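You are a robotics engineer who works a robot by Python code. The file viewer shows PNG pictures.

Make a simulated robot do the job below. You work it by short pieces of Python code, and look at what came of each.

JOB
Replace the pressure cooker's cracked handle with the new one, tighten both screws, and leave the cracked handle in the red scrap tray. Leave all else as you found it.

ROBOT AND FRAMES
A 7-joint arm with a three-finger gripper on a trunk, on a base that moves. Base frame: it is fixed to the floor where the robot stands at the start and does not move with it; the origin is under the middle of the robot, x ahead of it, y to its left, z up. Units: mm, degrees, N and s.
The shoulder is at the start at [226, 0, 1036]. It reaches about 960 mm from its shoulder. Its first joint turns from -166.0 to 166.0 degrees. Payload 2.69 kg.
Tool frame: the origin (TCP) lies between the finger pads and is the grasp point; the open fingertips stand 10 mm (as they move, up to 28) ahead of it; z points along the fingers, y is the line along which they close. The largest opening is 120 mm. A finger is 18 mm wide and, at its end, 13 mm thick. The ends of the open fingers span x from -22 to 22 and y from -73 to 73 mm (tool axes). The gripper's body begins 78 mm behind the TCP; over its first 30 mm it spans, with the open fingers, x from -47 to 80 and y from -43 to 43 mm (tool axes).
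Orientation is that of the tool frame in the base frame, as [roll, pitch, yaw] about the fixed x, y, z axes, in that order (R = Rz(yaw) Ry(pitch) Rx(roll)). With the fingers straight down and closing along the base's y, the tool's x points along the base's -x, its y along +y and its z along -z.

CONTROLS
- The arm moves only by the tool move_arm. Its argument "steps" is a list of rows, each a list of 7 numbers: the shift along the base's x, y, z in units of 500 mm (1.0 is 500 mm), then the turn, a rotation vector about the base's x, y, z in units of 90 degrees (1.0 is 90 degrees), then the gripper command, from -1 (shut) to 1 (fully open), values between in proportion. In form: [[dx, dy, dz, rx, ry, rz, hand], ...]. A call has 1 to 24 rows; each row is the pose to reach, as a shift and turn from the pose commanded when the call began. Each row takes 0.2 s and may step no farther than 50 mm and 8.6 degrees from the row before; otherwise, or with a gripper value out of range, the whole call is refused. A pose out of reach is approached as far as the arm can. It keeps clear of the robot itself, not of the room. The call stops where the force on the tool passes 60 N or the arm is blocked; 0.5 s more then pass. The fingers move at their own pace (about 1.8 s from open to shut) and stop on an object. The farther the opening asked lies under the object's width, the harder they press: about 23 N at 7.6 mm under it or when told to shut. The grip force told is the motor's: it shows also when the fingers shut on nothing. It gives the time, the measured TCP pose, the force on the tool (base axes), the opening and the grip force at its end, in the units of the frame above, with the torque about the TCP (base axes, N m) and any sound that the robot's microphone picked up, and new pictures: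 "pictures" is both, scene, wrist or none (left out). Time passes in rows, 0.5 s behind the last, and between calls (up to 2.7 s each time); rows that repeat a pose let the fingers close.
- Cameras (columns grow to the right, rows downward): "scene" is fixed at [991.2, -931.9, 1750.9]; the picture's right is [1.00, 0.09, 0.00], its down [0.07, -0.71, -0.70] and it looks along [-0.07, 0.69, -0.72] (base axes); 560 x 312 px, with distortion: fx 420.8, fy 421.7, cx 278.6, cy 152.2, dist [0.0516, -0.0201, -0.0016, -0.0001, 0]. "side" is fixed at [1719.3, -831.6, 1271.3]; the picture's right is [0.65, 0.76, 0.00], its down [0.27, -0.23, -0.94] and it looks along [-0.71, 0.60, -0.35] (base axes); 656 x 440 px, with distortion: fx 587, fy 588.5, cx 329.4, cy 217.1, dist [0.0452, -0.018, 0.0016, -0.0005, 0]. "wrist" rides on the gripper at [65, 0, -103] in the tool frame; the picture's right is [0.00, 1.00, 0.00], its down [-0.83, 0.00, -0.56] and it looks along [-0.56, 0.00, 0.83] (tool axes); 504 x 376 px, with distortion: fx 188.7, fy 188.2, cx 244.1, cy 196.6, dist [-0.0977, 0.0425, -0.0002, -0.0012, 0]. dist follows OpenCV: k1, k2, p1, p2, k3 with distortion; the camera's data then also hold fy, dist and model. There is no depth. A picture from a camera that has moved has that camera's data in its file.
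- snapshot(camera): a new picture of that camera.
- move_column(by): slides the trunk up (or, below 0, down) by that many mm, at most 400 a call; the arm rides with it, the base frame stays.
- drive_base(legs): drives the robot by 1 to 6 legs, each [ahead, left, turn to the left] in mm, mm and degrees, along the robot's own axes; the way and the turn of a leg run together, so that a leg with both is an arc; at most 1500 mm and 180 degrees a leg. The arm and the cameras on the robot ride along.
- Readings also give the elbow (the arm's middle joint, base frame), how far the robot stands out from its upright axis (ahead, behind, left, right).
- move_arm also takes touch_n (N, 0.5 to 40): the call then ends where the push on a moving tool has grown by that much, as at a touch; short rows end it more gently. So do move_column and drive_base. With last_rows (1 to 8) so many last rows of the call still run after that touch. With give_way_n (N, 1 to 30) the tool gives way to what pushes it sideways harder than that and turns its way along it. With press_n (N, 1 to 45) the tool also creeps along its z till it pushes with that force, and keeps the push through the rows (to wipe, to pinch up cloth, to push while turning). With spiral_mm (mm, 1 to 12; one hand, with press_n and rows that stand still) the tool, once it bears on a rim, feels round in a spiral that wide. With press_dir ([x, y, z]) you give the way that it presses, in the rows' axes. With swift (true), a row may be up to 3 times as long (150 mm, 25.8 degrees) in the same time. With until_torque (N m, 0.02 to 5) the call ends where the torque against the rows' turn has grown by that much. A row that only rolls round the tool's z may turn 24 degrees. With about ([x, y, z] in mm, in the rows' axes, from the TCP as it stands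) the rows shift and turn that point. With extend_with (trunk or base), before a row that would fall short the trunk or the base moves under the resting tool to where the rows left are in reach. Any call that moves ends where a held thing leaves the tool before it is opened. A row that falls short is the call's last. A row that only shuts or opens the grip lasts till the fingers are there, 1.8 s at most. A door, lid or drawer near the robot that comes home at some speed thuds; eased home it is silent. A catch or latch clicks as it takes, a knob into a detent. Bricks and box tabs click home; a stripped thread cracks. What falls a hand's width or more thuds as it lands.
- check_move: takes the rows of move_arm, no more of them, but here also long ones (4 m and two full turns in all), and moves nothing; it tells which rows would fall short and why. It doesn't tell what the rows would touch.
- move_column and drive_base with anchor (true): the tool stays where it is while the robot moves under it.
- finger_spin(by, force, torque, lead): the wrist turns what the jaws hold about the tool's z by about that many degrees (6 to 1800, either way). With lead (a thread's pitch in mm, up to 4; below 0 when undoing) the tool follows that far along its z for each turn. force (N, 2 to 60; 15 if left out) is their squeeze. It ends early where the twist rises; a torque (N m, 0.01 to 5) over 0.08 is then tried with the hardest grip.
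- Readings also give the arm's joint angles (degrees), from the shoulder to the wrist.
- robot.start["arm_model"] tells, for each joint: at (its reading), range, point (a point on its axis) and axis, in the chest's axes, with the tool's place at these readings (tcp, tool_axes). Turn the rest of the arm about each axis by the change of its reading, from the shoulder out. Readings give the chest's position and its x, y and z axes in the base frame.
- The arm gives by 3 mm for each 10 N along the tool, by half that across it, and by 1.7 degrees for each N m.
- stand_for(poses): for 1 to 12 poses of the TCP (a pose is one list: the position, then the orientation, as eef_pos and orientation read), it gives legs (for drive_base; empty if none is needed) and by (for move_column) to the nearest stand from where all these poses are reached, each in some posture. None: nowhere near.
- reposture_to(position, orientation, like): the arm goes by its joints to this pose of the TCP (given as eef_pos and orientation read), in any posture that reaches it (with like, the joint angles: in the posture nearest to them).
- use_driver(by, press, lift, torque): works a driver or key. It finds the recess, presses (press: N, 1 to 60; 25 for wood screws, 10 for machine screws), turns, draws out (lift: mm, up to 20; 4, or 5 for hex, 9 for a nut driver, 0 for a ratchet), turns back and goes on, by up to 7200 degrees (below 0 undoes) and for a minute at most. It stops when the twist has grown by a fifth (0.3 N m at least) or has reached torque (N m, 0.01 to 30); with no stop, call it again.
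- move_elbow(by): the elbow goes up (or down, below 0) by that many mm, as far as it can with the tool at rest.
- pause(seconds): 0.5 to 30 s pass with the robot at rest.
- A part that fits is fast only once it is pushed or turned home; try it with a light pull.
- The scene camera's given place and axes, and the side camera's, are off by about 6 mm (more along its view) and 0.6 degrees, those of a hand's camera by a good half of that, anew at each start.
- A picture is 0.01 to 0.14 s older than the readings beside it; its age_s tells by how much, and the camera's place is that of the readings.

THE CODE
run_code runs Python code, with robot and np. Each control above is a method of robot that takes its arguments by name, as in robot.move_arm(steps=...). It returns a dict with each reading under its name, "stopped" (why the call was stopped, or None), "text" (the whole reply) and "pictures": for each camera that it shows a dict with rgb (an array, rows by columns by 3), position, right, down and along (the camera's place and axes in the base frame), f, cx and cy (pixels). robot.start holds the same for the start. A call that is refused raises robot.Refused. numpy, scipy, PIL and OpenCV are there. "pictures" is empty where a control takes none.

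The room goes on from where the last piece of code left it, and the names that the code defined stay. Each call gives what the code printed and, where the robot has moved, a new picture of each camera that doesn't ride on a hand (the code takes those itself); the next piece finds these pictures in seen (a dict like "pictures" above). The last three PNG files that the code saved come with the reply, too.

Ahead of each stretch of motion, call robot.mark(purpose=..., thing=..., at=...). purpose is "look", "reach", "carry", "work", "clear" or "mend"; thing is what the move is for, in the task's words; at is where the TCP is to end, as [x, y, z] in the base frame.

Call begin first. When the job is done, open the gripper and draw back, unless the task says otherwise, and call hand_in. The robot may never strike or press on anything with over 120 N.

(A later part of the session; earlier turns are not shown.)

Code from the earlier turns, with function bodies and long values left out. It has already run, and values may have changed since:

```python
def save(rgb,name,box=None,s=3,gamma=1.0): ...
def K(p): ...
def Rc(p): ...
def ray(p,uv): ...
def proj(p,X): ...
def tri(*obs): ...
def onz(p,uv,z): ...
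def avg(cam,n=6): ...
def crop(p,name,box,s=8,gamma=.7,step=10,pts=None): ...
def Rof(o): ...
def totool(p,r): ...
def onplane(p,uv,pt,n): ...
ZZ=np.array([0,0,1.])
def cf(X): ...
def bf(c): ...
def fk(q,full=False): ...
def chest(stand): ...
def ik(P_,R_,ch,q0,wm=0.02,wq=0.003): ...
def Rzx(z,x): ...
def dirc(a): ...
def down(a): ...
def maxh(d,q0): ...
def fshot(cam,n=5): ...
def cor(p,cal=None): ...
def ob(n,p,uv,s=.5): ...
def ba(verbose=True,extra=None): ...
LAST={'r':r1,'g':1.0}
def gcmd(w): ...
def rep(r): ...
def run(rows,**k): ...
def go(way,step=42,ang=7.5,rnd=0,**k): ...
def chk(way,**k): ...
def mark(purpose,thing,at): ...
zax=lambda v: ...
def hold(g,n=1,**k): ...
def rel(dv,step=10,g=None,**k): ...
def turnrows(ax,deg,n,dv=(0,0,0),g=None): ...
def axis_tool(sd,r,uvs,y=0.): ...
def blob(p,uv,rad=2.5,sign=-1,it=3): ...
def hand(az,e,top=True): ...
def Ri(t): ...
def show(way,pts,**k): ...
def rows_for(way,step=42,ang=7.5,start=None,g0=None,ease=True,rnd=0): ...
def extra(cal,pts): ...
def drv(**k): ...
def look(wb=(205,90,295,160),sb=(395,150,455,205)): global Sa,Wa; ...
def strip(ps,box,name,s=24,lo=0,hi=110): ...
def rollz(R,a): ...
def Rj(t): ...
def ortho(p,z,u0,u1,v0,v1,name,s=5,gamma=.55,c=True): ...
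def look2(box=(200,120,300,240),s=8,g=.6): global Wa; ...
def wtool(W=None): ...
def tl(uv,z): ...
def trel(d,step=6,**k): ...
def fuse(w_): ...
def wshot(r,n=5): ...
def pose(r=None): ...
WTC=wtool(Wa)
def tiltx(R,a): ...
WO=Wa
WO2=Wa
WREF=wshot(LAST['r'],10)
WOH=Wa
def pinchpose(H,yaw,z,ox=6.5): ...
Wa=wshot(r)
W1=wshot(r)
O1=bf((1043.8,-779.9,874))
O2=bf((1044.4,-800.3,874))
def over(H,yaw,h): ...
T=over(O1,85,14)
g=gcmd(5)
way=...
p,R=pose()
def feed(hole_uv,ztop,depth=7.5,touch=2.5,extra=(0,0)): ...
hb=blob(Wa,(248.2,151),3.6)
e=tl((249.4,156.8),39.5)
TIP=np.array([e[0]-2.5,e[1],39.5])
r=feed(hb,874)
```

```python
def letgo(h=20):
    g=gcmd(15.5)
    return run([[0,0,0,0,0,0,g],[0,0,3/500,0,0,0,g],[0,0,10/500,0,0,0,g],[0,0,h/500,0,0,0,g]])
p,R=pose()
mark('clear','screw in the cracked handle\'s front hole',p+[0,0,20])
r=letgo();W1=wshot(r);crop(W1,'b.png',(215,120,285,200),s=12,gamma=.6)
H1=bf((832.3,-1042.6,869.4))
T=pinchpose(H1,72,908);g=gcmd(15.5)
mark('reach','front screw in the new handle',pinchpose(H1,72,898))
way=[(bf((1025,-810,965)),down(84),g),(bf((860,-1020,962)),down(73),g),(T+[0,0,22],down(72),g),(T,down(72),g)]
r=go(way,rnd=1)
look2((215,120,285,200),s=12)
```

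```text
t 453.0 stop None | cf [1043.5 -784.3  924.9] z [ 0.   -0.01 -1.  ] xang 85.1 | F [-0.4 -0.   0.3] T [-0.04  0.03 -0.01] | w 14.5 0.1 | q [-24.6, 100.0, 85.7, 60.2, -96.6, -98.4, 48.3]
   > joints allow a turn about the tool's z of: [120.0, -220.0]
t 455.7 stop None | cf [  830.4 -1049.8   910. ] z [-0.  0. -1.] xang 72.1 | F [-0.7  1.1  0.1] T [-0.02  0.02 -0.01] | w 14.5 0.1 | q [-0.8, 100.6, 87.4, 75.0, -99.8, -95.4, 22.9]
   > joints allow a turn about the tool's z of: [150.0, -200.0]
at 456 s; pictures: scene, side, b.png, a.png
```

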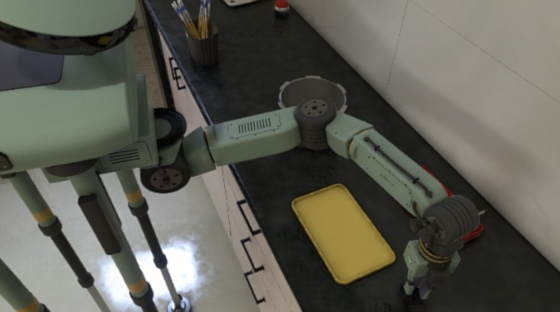

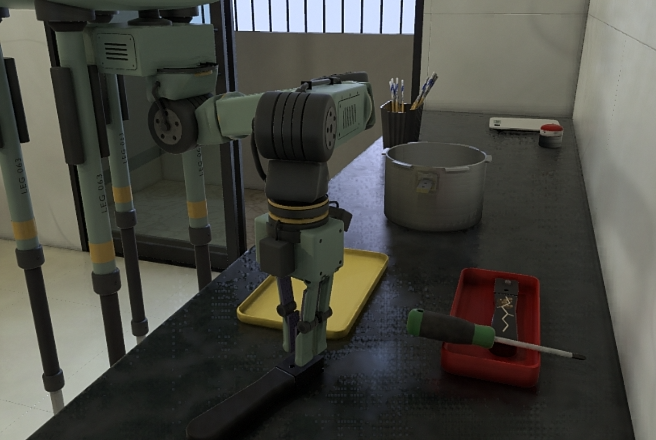

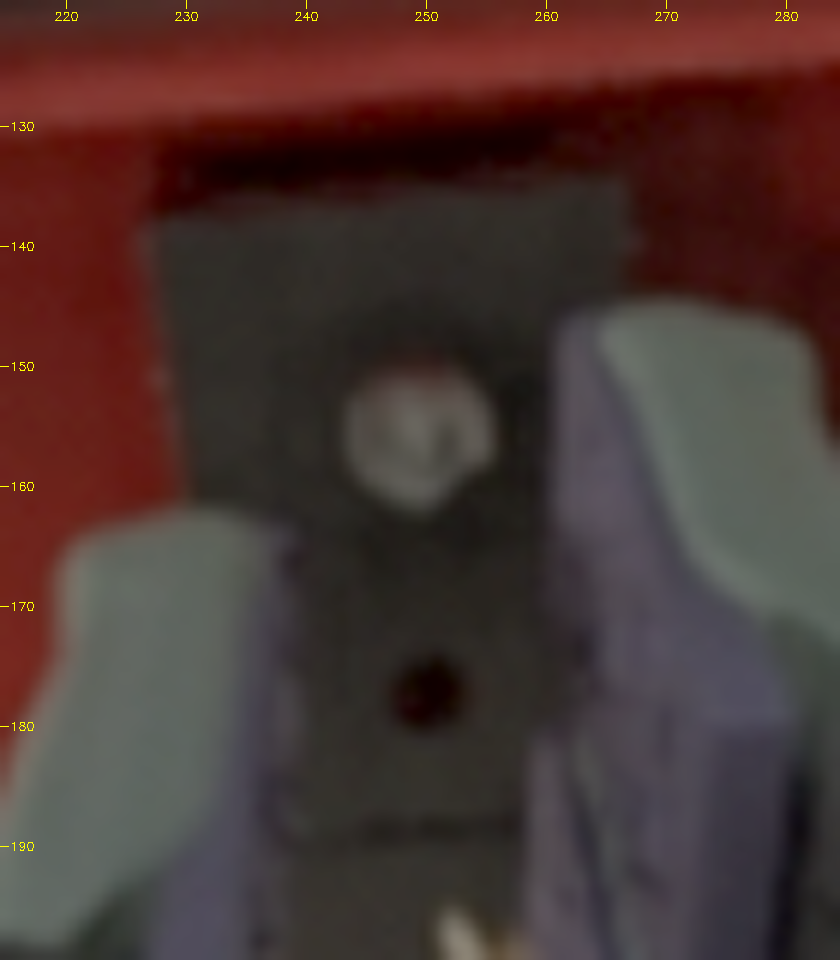

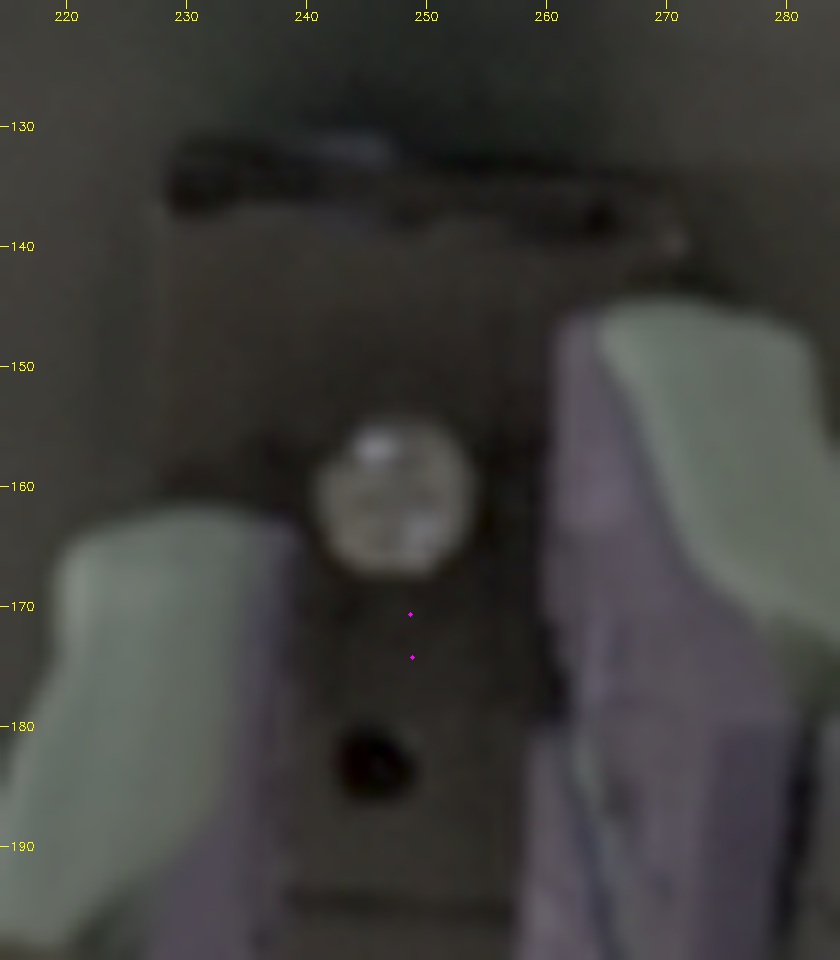

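```python
def settle(head_uv,ztop,zc):
    p,R=pose();h=tl(head_uv,p[2]-ztop-2);d=np.array([h[0]-6.3,h[1]-.35,0]);dist=p[2]-zc;print('head',h,'corr',d,'down',round(dist,1))
    zz=[];z=0
    while z<dist-.01:
        z=min(z+(2.5 if z<dist-5 else 1.1),dist);zz.append(z)
    g=LAST['g']
    return run([list(R@(d+[0,0,z])/500)+[0,0,0,g] for z in zz+[dist]*2],touch_n=4)
O2m=onz(cor(W1),blob(W1,(250.2,177.3),3.6),874);print(cf(O2m))
r=settle((247.5,161),869.4,898.0)
look2((215,120,285,200),s=12)
```

```text
[1044.95 -800.85  874.  ]
head [ 5.73 -0.91 38.14] corr [-0.57 -1.26  0.  ] down 11.5
t 457.9 stop stopped in row 8: the force on the tool changed by as much as was asked; the commanded pose now lies on the row's line, as far along as the tool got | cf [  829.2 -1048.    898.3] z [-0.01  0.   -1.  ] xang 72.1 | F [ 0.3 -0.4  0.2] T [-0.03  0.01 -0.01] | w 14.5 0.0 | q [-1.1, 99.5, 87.7, 75.8, -98.9, -94.7, 22.5]
   > joints allow a turn about the tool's z of: [150.0, -200.0]
   > stopped in row 8: the force on the tool changed by as much as was asked; the commanded pose now lies on the row's line, as far along as the tool got
at 458 s; pictures: scene, side, a.png
```

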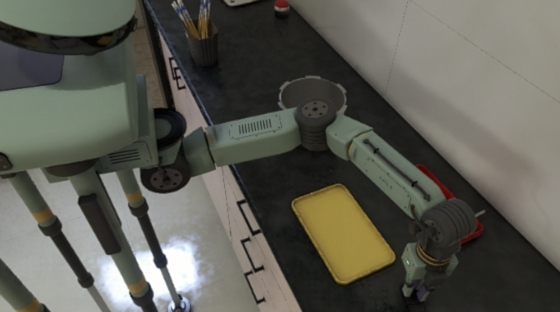

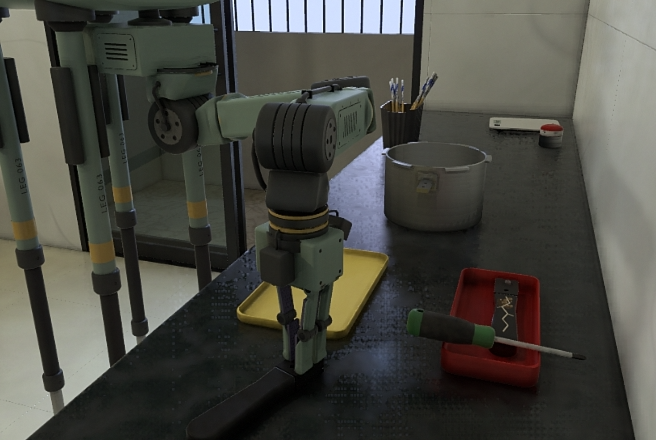

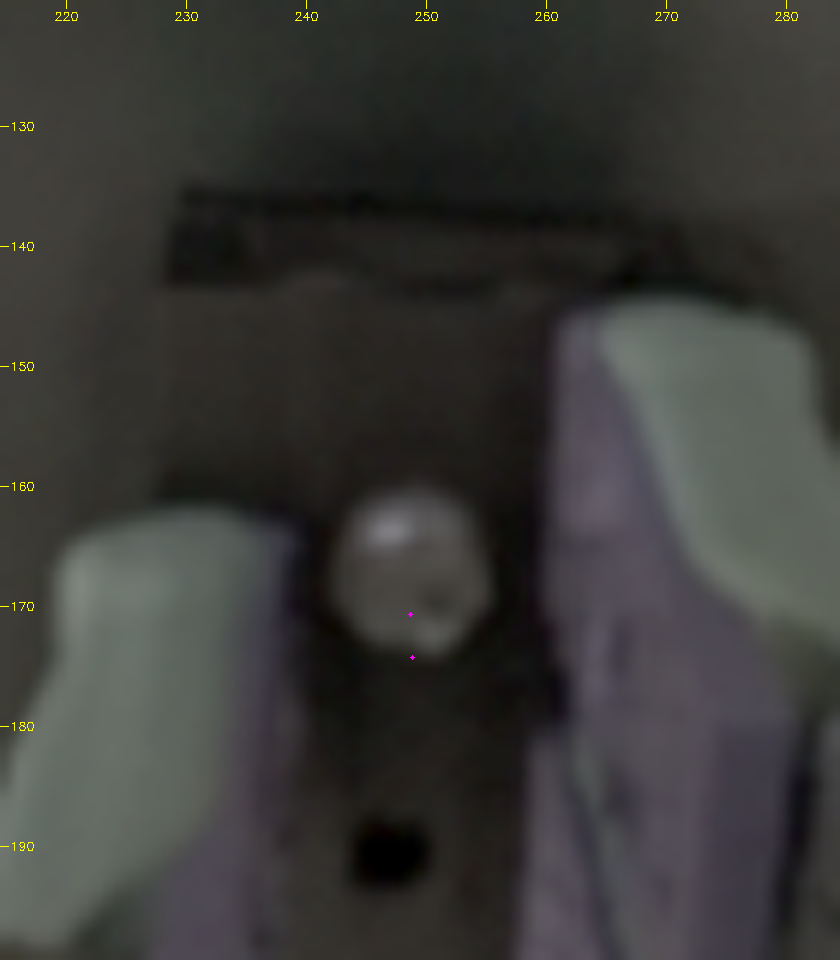

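```python
def pinch(dz=1.6):
    g=LAST['g'];g2=gcmd(5)
    return run([[0,0,-dz/500,0,0,0,g],[0,0,-dz/500,0,0,0,g],[0,0,-dz/500,0,0,0,g2],[0,0,-dz/500,0,0,0,g2]])
def draw(h=20):
    return run([[0,0,z/500,0,0,0,gcmd(5)] for z in (2,5,9,14,h)],touch_n=6)
r=pinch()
if 7.5<r['grip_width']<11:
    mark('carry','screw to the cracked handle\'s rear hole',pinchpose(O2,82,905))
    r=draw()
look2((215,120,285,200),s=12)
```

```text
t 459.0 stop None | cf [  830.2 -1048.8   899.3] z [-0.01  0.   -1.  ] xang 72.1 | F [ 0.4 -0.5 -0.7] T [-0.02  0.   -0.03] | w 9.1 10.3 | q [-1.1, 99.6, 87.6, 75.8, -99.0, -94.8, 22.5]
   > mean force: [-0.02, -0.12, -0.01]
   > joints allow a turn about the tool's z of: [150.0, -200.0]
t 460.6 stop None | cf [  829.8 -1048.3   920. ] z [-0.01  0.   -1.  ] xang 72.1 | F [-0.6 -0.4 -0.6] T [-0.02  0.    0.04] | w 9.1 10.1 | q [-0.8, 100.7, 86.2, 74.8, -99.7, -96.5, 22.9]
   > joints allow a turn about the tool's z of: [150.0, -200.0]
at 461 s; pictures: scene, side, a.png
```

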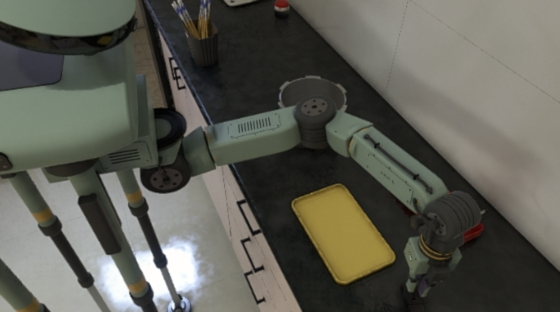

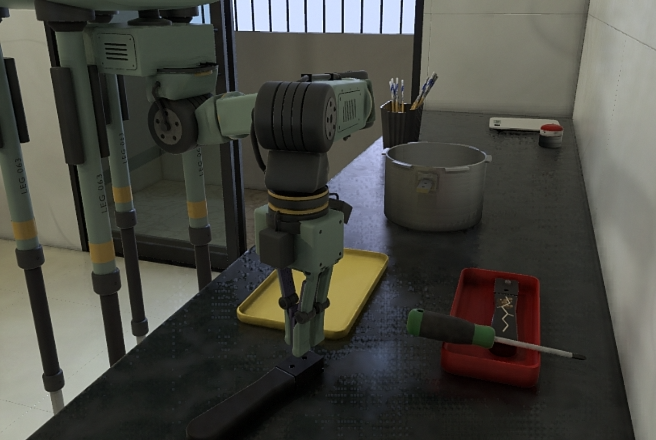

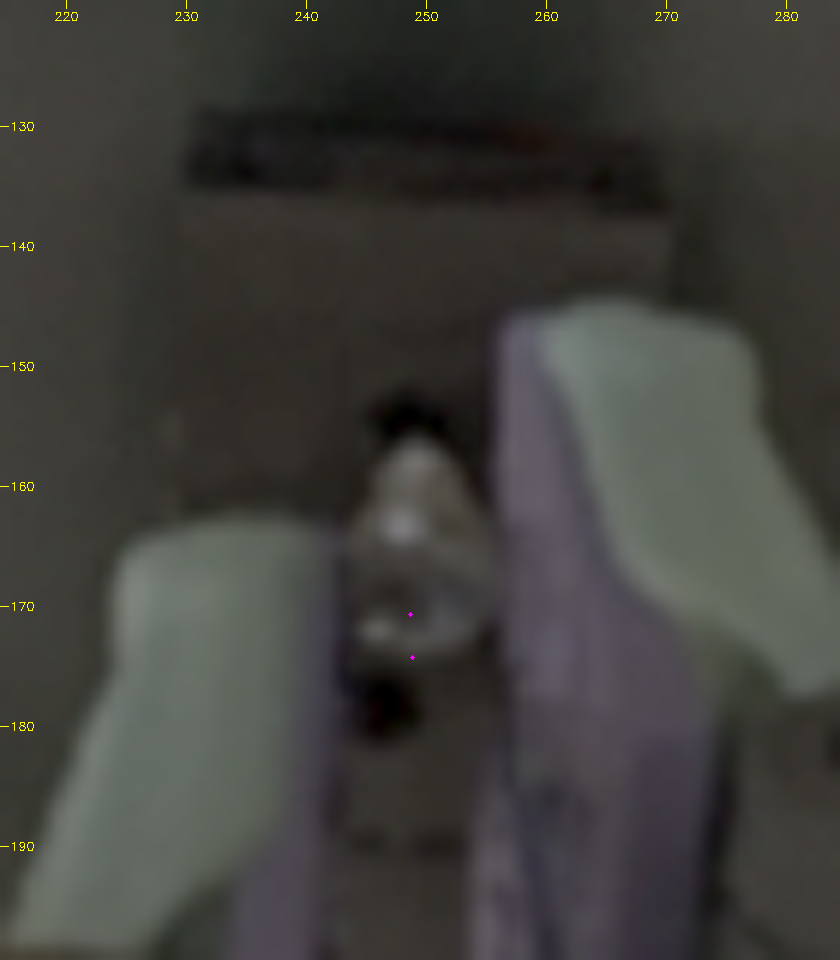

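```python
WN2=Wa
e=tl((249.3,155.9),40);TIP=np.array([e[0]-2.5,e[1],40]);print(TIP)
O2=bf((1044.7,-800.5,874))
T=over(O2,82,14)
p,R=pose();g=gcmd(5)
way=[(p+[0,0,25],down(72),g),(bf((870,-1005,965)),down(74),g),(bf((1022,-832,965)),down(81),g),(T+[0,0,18],down(82),g),(T,down(82),g)]
r=go(way,rnd=1)
look2((220,115,280,185),s=14)
p,R=pose();print(R.T@(O1-p),R.T@(O2-p),proj(cor(Wa),[O1,O2]))
```

```text
[ 6.67  0.44 40.  ]
t 463.0 stop None | cf [1044.4 -808.4  929.1] z [ 0.  0. -1.] xang 81.9 | F [-0.5 -1.1  0.4] T [ 0.   -0.01  0.02] | w 9.1 9.8 | q [-21.1, 100.2, 86.2, 57.3, -96.5, -98.5, 50.9]
   > joints allow a turn about the tool's z of: [120.0, -220.0]
[28.01 -4.27 54.1 ] [ 7.73 -0.51 54.09] [[243.31 126.47]
 [247.71 151.23]]
at 463 s; pictures: scene, side, a.png
```

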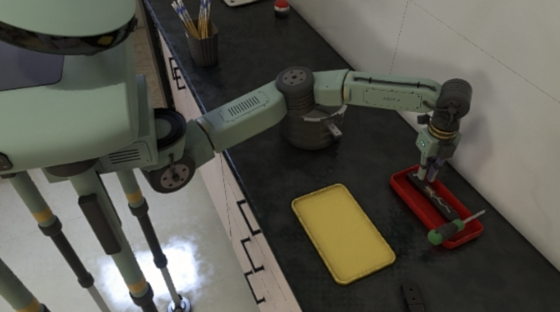

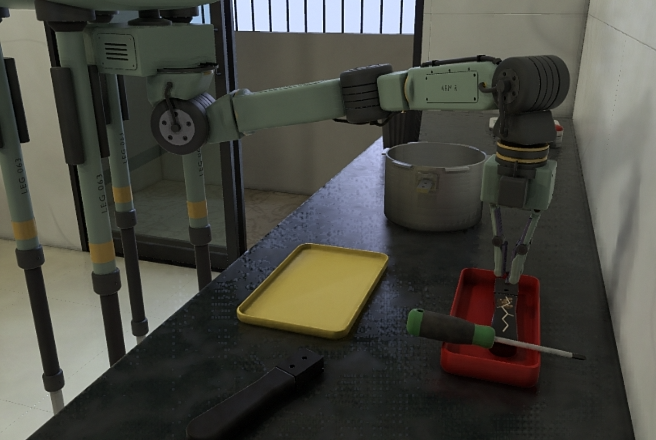

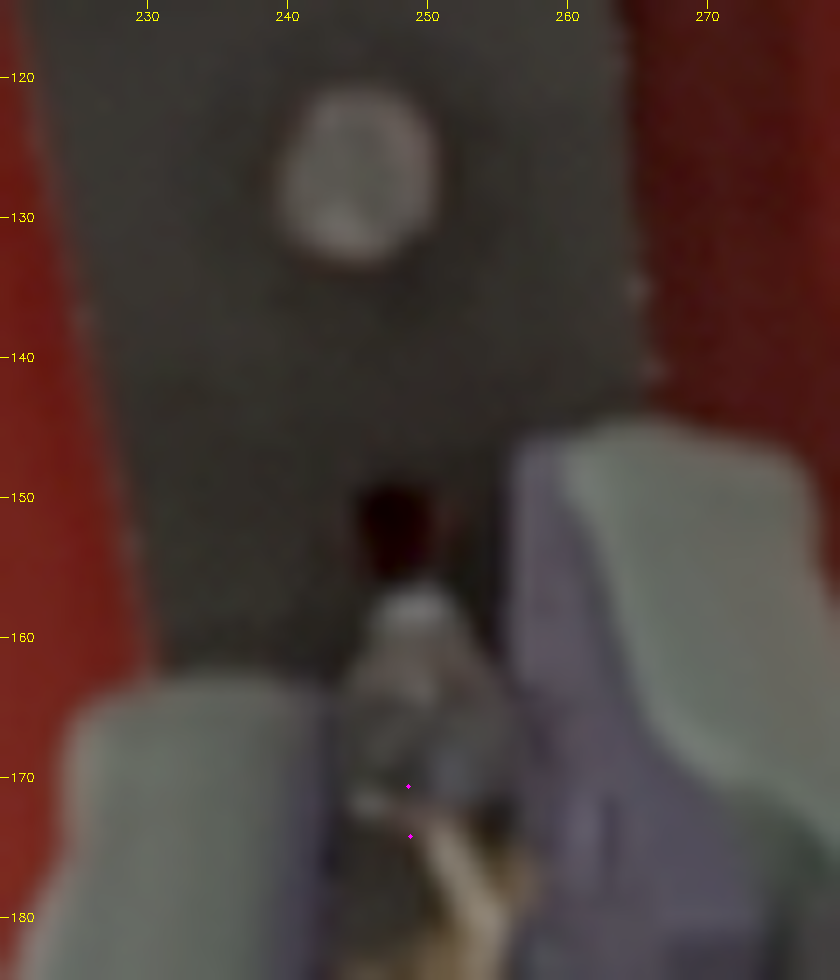

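```python
hb=blob(Wa,(247.8,152),3.4);print(hb)
e=tl((249.3,156.3),40);TIP=np.array([e[0]-2.5,e[1],40])
r=feed(hb,874)
look2((220,115,280,185),s=14)
```

```text
(np.float64(247.69), np.float64(152.13))
hole [ 6.95 -0.52 54.08] tip [ 6.34  0.45 40.  ] corr [ 0.61 -0.97  0.  ] gap 14.1
t 465.7 stop None | cf [1042.6 -805.8  906.3] z [ 0. -0. -1.] xang 82.1 | F [ 0.6 -0.8 -0.7] T [ 0.    0.02 -0.01] | w 9.1 9.9 | q [-22.2, 98.4, 86.5, 59.5, -95.3, -97.1, 49.9]
   > joints allow a turn about the tool's z of: [120.0, -220.0]
at 466 s; pictures: scene, side, a.png
```

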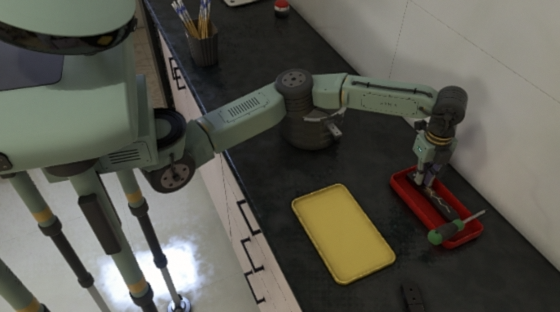

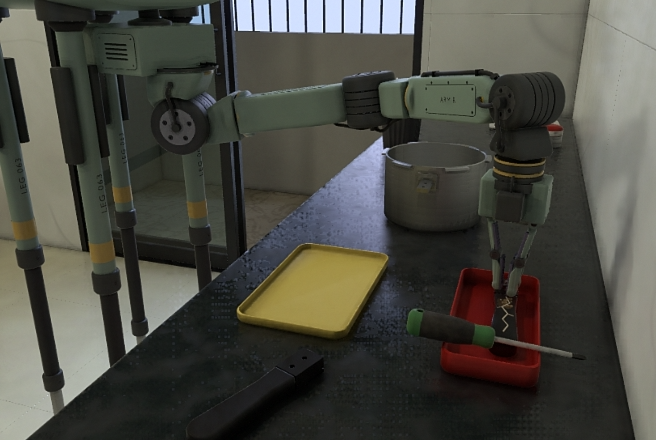

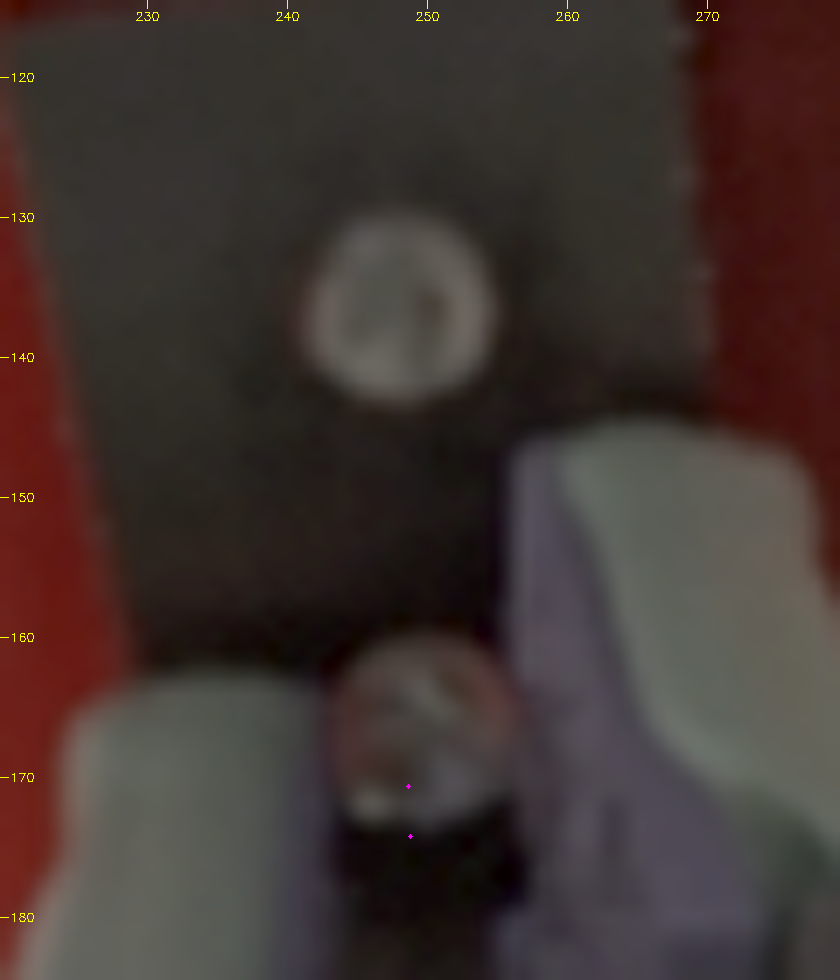

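```python
p,R=pose()
mark('clear','screw in the cracked handle\'s rear hole',p+[0,0,20])
r=letgo();WOS=wshot(r);crop(WOS,'b.png',(215,110,285,200),s=11,gamma=.6)
h2=onz(cor(WN2),blob(WN2,(246.5,178.3),3.3),869.6);print(cf(h2))
G=bf((832.3,-1042.8,906))-dirc(67)*64.6
mark('reach','new handle',G-ZZ*26)
way=[(bf((1025,-830,965)),down(81),gcmd(25)),(bf((840,-1070,958)),down(68),gcmd(46)),(G+[0,0,18],down(67),gcmd(46)),(G,down(67),gcmd(46))]
r=go(way,rnd=1)
WNG=wshot(r,10);crop(WNG,'a.png',(195,20,305,250),s=5,gamma=.5)
ortho(WNG,869.6,760,870,-1200,-1015,'c.png',s=6,gamma=.45)
```

```text
t 467.3 stop None | cf [1040.3 -806.4  926. ] z [ 0.  0. -1.] xang 82.1 | F [-0.9 -1.  -0.3] T [ 0.   -0.04  0.02] | w 15.9 0.0 | q [-21.8, 99.6, 85.3, 58.7, -95.6, -98.8, 50.2]
   > joints allow a turn about the tool's z of: [120.0, -220.0]
[  823.8  -1063.21   869.6 ]
t 470.2 stop None | cf [  809.  -1102.8   904.5] z [-0.  0. -1.] xang 66.9 | F [0.6 1.2 0.9] T [-0.02 -0.01 -0.01] | w 45.5 0.1 | q [8.2, 99.2, 87.4, 66.7, -97.6, -96.0, 27.4]
   > joints allow a turn about the tool's z of: [140.0, -200.0]
at 470 s; pictures: scene, side, b.png, a.png, c.png
```

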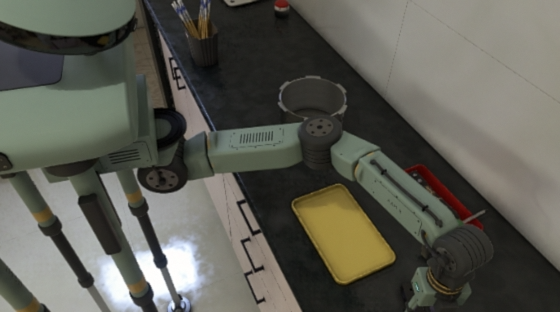

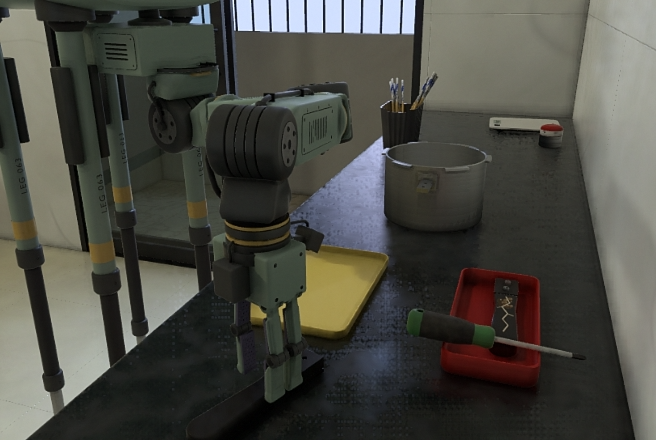

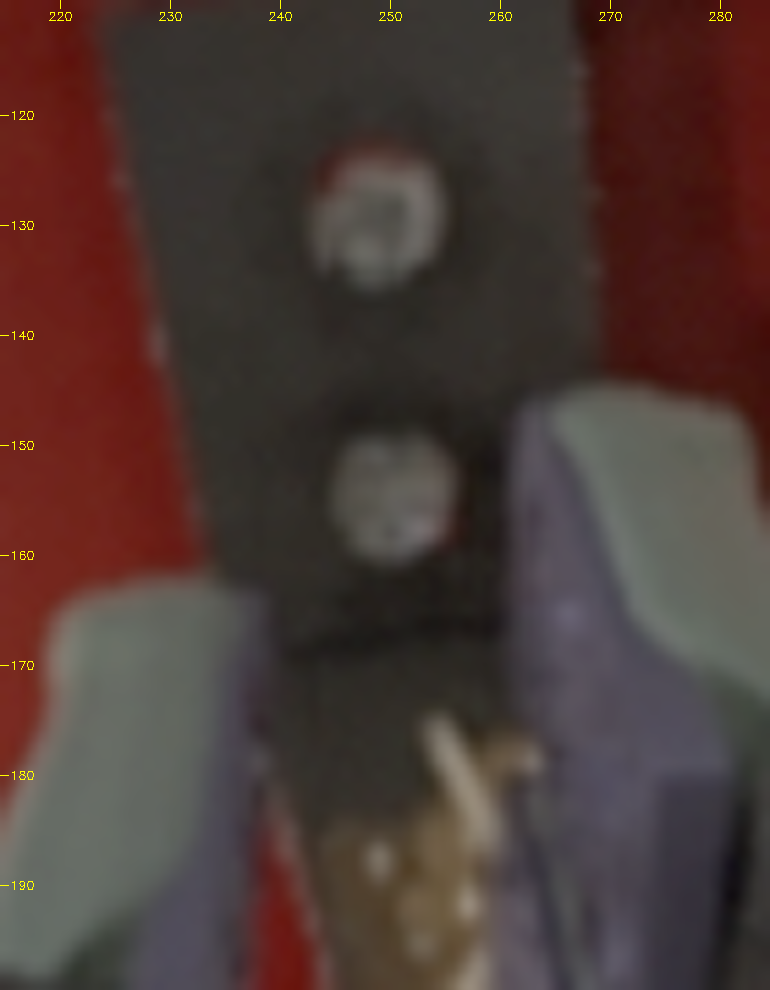

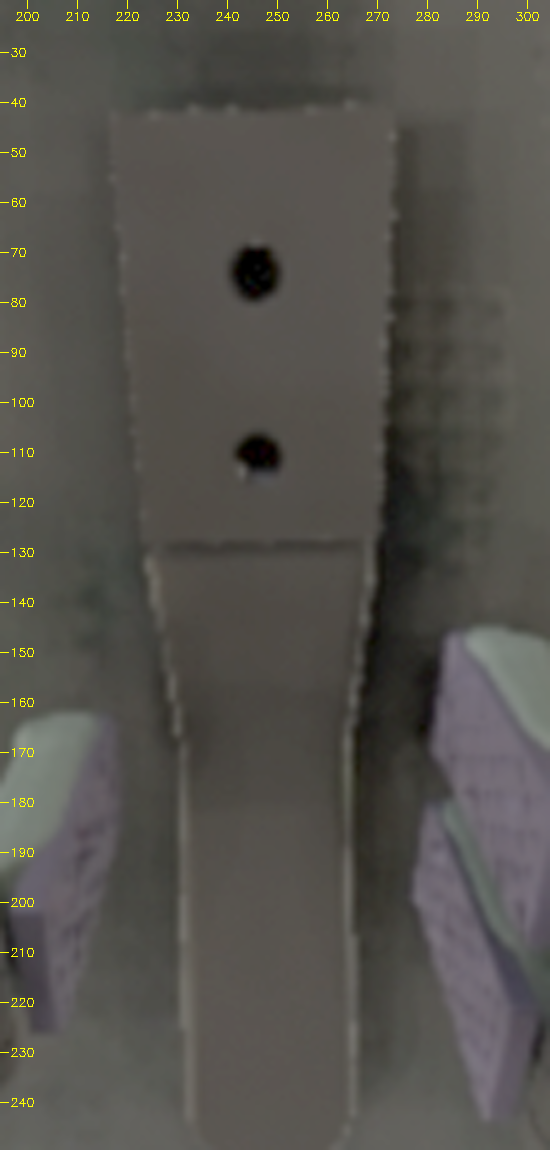

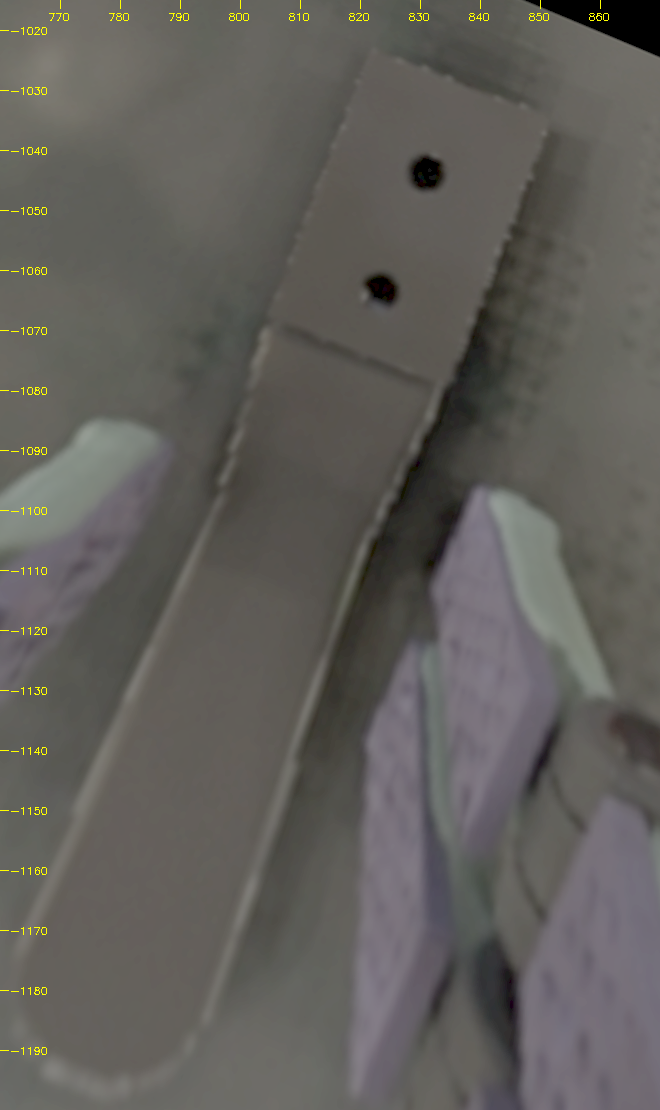

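```python
p,R=pose();zs=p[2]-869.6
a=tl(blob(WNG,(245.7,74),6),zs);b=tl(blob(WNG,(246.2,110.3),5),zs);print(a,b)
pts=[tl(((l+r_)/2,v),zs) for l,r_,v in((216.8,273.7,45),(223,270.2,125),(230.8,264.6,200),(232,265.5,240))];print(np.array(pts))
P=np.array(pts+[a,b]);k=np.polyfit(P[:,0],P[:,1],1);print(k,np.degrees(k[0]))
xg=a[0]-52;yg=np.polyval(k,xg)
G=p+R@np.array([xg,yg-.3,0]);G[2]=880.5
yaw=66.9-np.degrees(k[0]);print(cf(G),yaw)
mark('reach','new handle',G)
r=go([(G+[0,0,13],down(yaw),gcmd(44)),(G,down(yaw),gcmd(41))],step=12,touch_n=6)
if not r['stopped']: r=hold(-1,2)
WNH=wshot(r,10);print(cf(pose()[0]).round(2),cf(pose()[1][:,2]).round(4));crop(WNH,'a.png',(195,20,305,250),s=5,gamma=.5)
```

```text
[63.71 -3.02 34.66] [43.09 -2.31 34.66]
[[ 78.07  -3.32  34.66]
 [ 33.54  -2.02  34.66]
 [-28.39  -0.21  34.66]
 [-77.24   1.74  34.66]]
[-0.03 -0.92] -1.8538009066768326
[  812.1  -1092.21   880.5 ] 68.75380090667684
t 471.8 stop None | cf [  813.4 -1091.1   880.7] z [-0.01 -0.   -1.  ] xang 68.5 | F [ 0.2 -0.7  0.7] T [-0.02  0.04  0.01] | w 41.2 0.1 | q [5.7, 97.9, 89.0, 70.3, -97.3, -93.6, 25.2]
   > joints allow a turn about the tool's z of: [140.0, -200.0]
t 472.8 stop None | cf [  812.7 -1090.9   881.3] z [-0. -0. -1.] xang 69.0 | F [ 0.2  0.3 -0.4] T [ 0.02 -0.   -0.01] | w 33.0 23.1 | q [5.7, 98.0, 88.9, 70.3, -97.4, -93.7, 24.6]
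   > mean force: [-0.08, -0.11, -0.06]
   > joints allow a turn about the tool's z of: [140.0, -200.0]
[  811.79 -1092.06   880.52] [-0.  0. -1.]
at 473 s; pictures: scene, side, a.png
```

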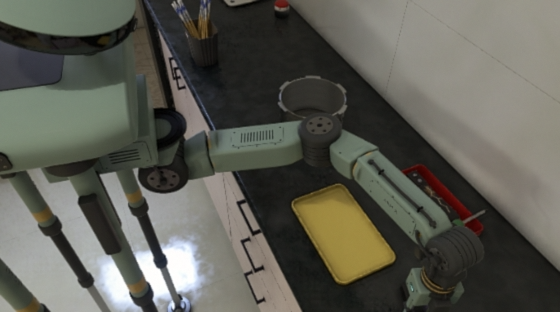

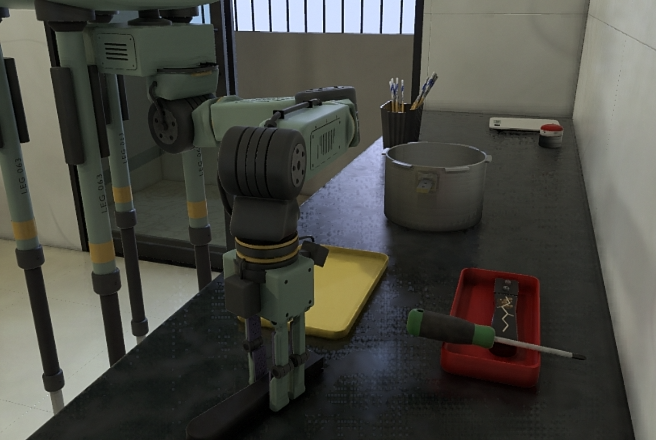

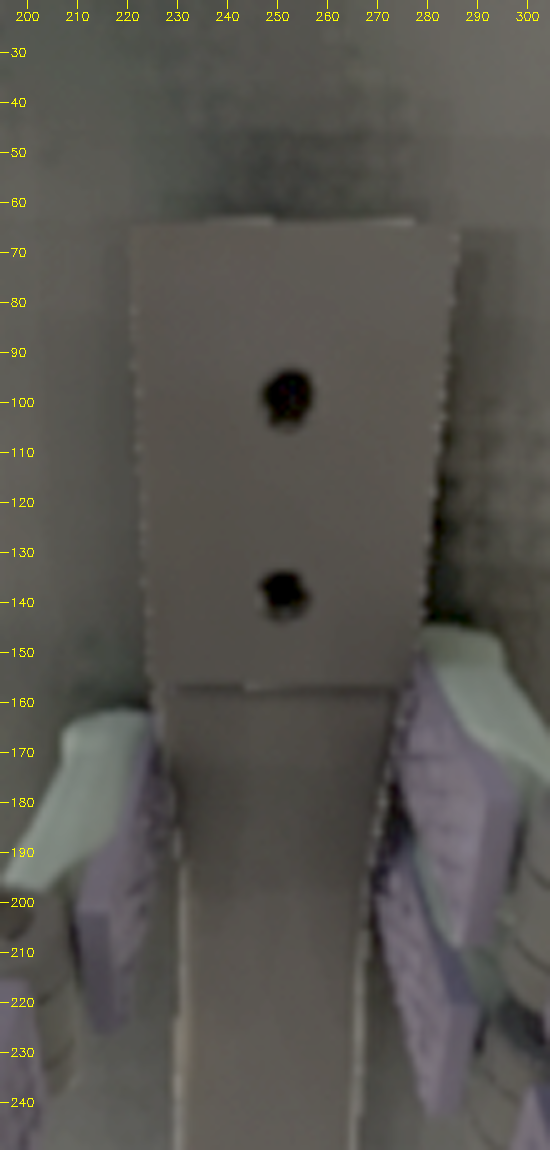

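```python
for l,r_,v in ((220.7,286.6,68),(224,280,140),(230.2,267,220),(230,265.6,245)): print(tl((l,v),11),tl((r_,v),11))
print(tl(blob(WNH,(252,99),6),11),tl(blob(WNH,(251.3,138.3),5),11),tl((253,63.7),11))
strip([WREF],(222,0,286,40),'a.png',s=14,lo=10,hi=140)
strip([WO2],(205,0,300,50),'b.png',s=10,lo=10,hi=110)
strip([WO],(205,5,300,60),'c.png',s=10,lo=10,hi=110)
for uv in ((230.3,5),(275.5,5)): print(cf(onz(cor(WREF),uv,953)))
```

```text
[ 66.18 -15.29  11.  ] [66.58 16.77 11.  ]
[ 30.3  -15.32  11.  ] [30.63 17.1  11.  ]
[-30.43 -13.74  11.  ] [-30.26  14.01  11.  ]
[-58.18 -14.89  11.  ] [-58.04  15.02  11.  ]
[52.26  0.33 11.  ] [31.52  0.48 11.  ] [68.07  0.34 11.  ]
[ 877.68 -621.06  953.  ]
[ 898.41 -620.78  953.  ]
at 473 s; pictures: a.png, b.png, c.png
```

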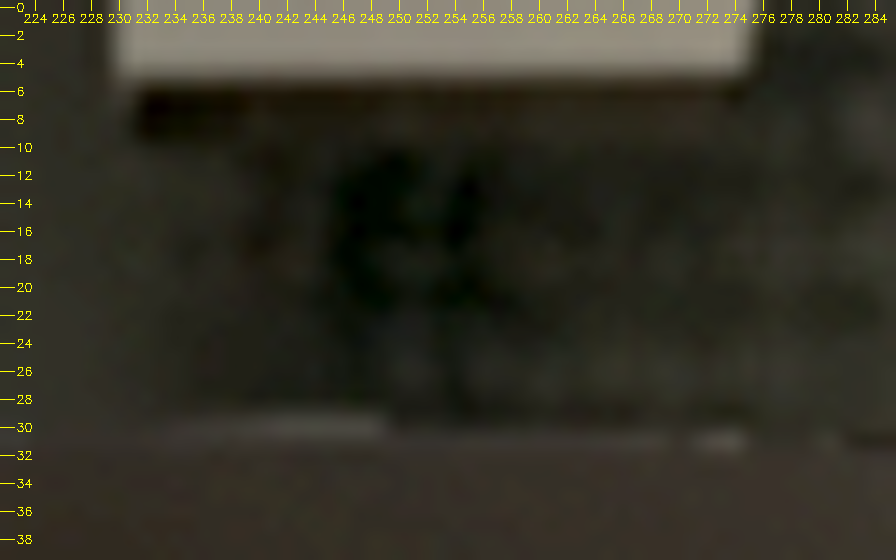

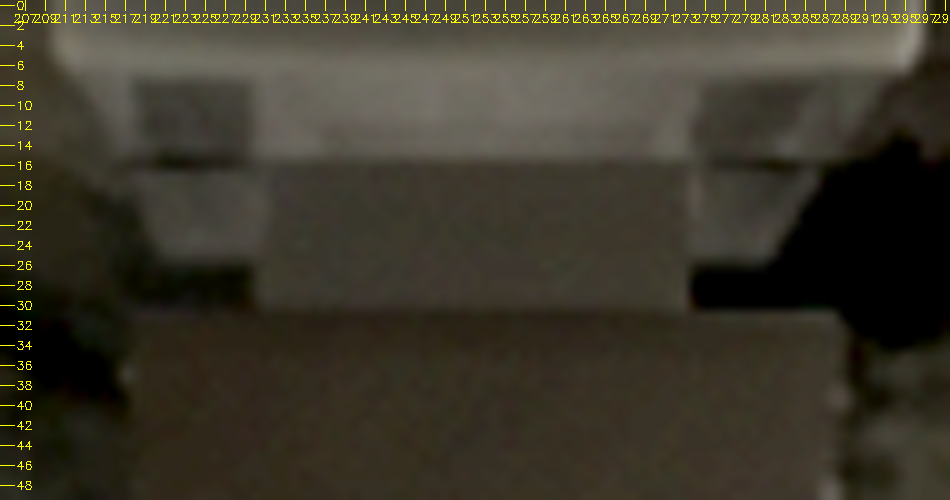

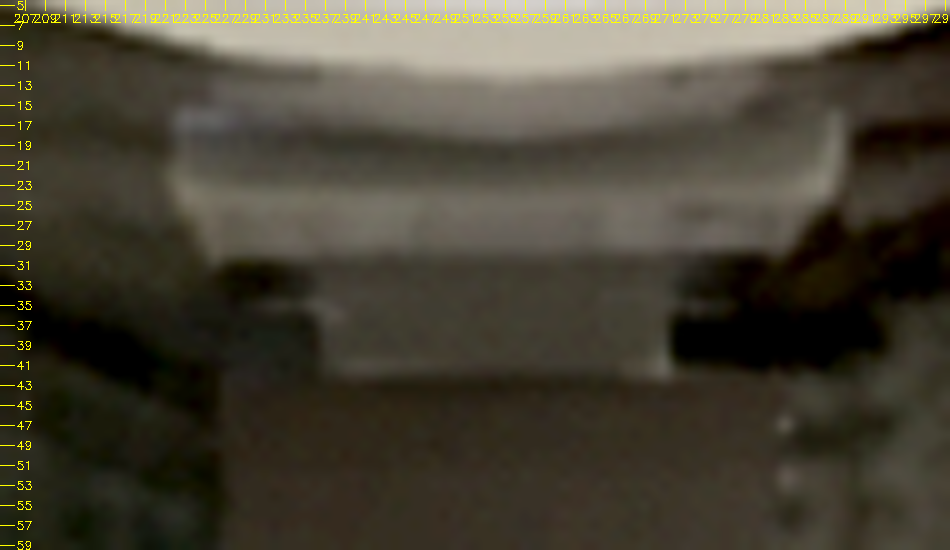

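```python
t0=tl((252.6,5.2),19.8);print(t0,onplane(WTC,(252.6,9.6),[t0[0],0,0],[1,0,0]))
p,R=pose()
T=bf((887.6,-697,972))
mark('carry','new handle to the pot\'s bracket',bf((887.4,-641.5,972)))
way=[(p+[0,0,35],None,-1),(bf((850,-930,965)),down(80),-1),(bf((887.8,-745,972)),down(90.4),-1),(T,down(90.4),-1)]
r=go(way,rnd=1)
WI=wshot(r,10);print(cf(pose()[0]).round(2),cf(pose()[1][:,2]).round(4));crop(WI,'a.png',(195,0,305,120),s=8,gamma=.6)
Sa=fshot('side',10);crop(Sa,'b.png',(385,160,455,235),s=12)
```

```text
[90.93 -0.14 19.8 ] [90.93  0.11 26.17]
t 475.7 stop None | cf [ 888.7 -694.5  971.5] z [ 0.01 -0.   -1.  ] xang 90.1 | F [-0.9 -0.5 -1.1] T [0.01 0.   0.03] | w 33.0 23.1 | q [-53.0, 104.5, 76.3, 103.1, -107.4, -99.3, 26.6]
   > joints allow a turn about the tool's z of: [140.0, -200.0]
[ 888.68 -695.08  972.65] [ 0. -0. -1.]
at 476 s; pictures: scene, side, a.png, b.png
```

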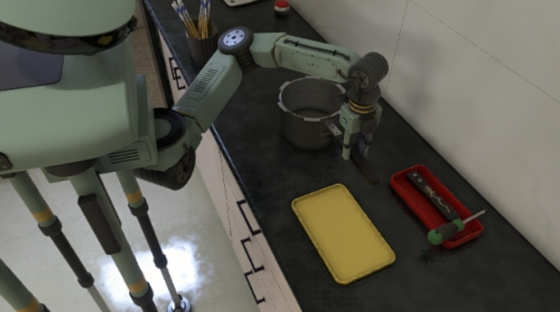

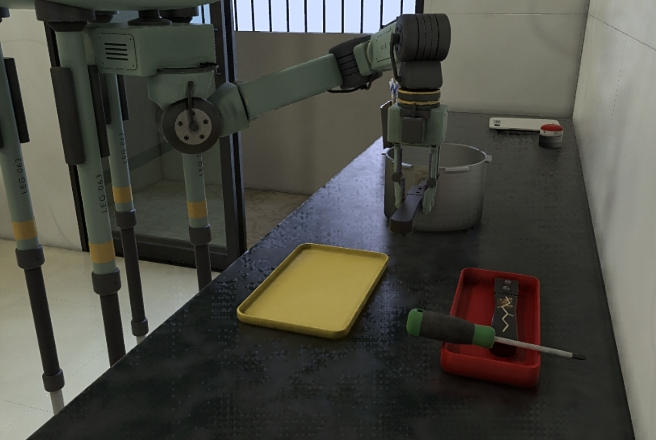

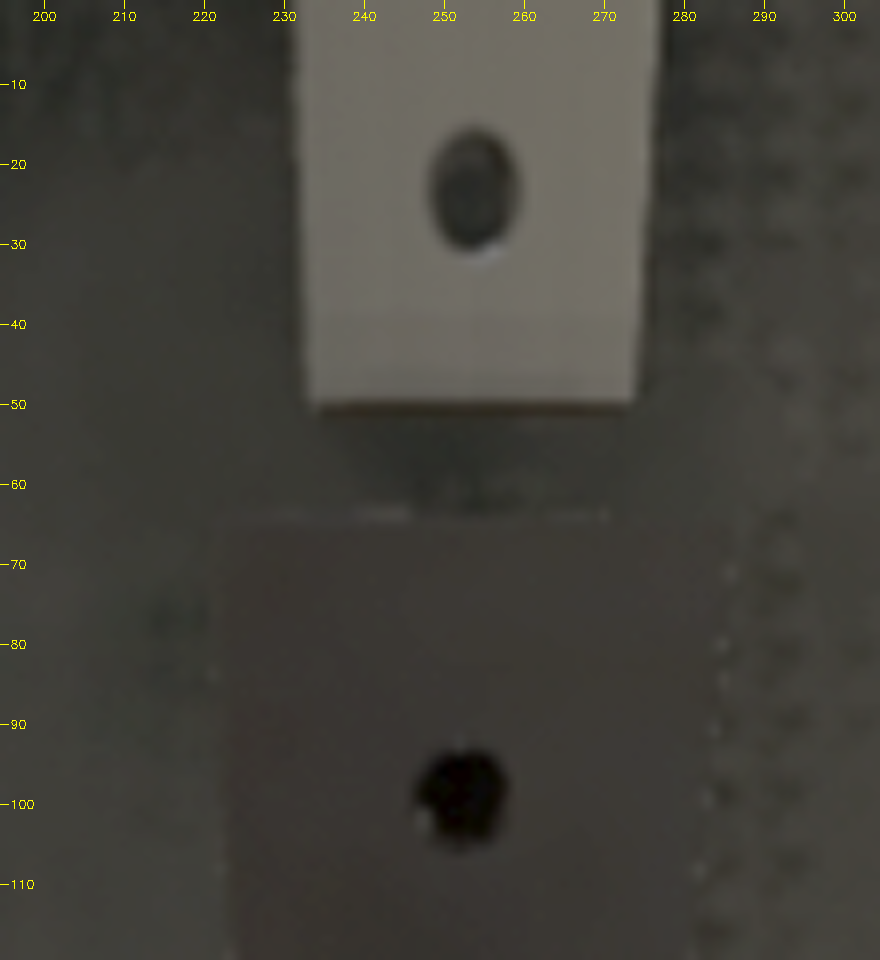

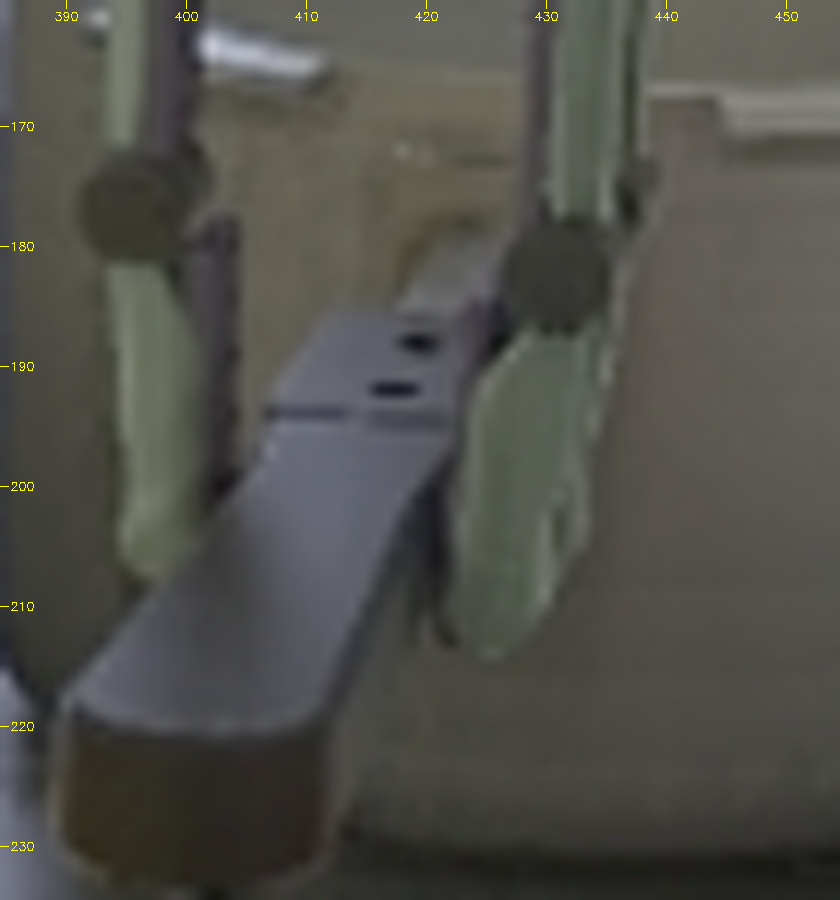

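```python
def edge(p,v,u0,w=3,rows=2):
    g=p['rgb'].astype(float).mean(2)[v-rows:v+rows+1].mean(0)
    d=np.abs(np.diff(g));i0=int(u0-w);seg=d[i0:i0+2*w+1];k=i0+seg.argmax()
    ww=d[k-1:k+2];return k+.5+(ww*np.array([-1,0,1])).sum()/ww.sum()
def wid(p,v,l,r_,z,rows=2):
    a=onplane(WTC,(edge(p,v,l,rows=rows),v),[0,0,z],[0,0,1]);b=onplane(WTC,(edge(p,v,r_,rows=rows),v),[0,0,z],[0,0,1])
    print(v,'x',round((a[0]+b[0])/2,1),'yc',round((a[1]+b[1])/2,2),'w',round(np.linalg.norm(a-b),2),'w/dist',round(np.linalg.norm(a-b)/(z-WTC['position'][2]),5))
print(WTC['position'])
print('WI tang');
for v,l,r_ in ((4,231,276.5),(12,231,276),(22,231.5,275.5),(32,232,275),(44,232.6,274)): wid(WI,v,l,r_,19.5)
print('WREF tang');wid(WREF,2,229.6,275.3,19.5,1)
print('WO2 tang');wid(WO2,21,231,274,19.5);wid(WO2,28,230,274,19.5,1)
print('old holes');
for P_,h1,h2 in ((WREF,(253,72),(252,115.5)),(WOH,(253.3,71.7),(252,116)),(WI,(252.3,99),(251.3,138.3)),(WNH,(252,99),(251.3,138.3))):
    a=tl(blob(P_,h1,7),11);b=tl(blob(P_,h2,6),11);print(a,b,np.linalg.norm(a-b).round(2))
th=blob(WI,(253.7,23.2),8.5);print(th,tl(th,19.5),cf(onz(cor(WI),th,953)), tl((253.3,49.6),19.5))
```

```text
[ 63.24  -4.   -97.04]
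WI tang
4 x 91.2 yc 0.55 w 20.64 w/dist 0.17712
12 x 88.6 yc 0.45 w 20.58 w/dist 0.17657
22 x 85.2 yc 0.66 w 20.66 w/dist 0.17728
32 x 81.5 yc 0.63 w 20.56 w/dist 0.17647
44 x 76.8 yc 0.61 w 20.52 w/dist 0.17605
WREF tang
2 x 91.9 yc -0.24 w 20.62 w/dist 0.17696
WO2 tang
21 x 85.5 yc -0.1 w 19.99 w/dist 0.17158
28 x 83.0 yc -0.32 w 21.06 w/dist 0.18076
old holes
[64.79  0.32 11.  ] [43.92  0.35 11.  ] 20.87
[64.77  0.4  11.  ] [43.63  0.4  11.  ] 21.14
[52.27  0.49 11.  ] [31.5   0.49 11.  ] 20.77
[52.18  0.31 11.  ] [31.34  0.49 11.  ] 20.84
(np.float64(253.74), np.float64(23.43)) [84.67  0.57 19.5 ] [ 889.19 -610.44  953.  ] [74.52  0.67 19.5 ]
at 476 s; pictures: none, as the robot has not moved
```

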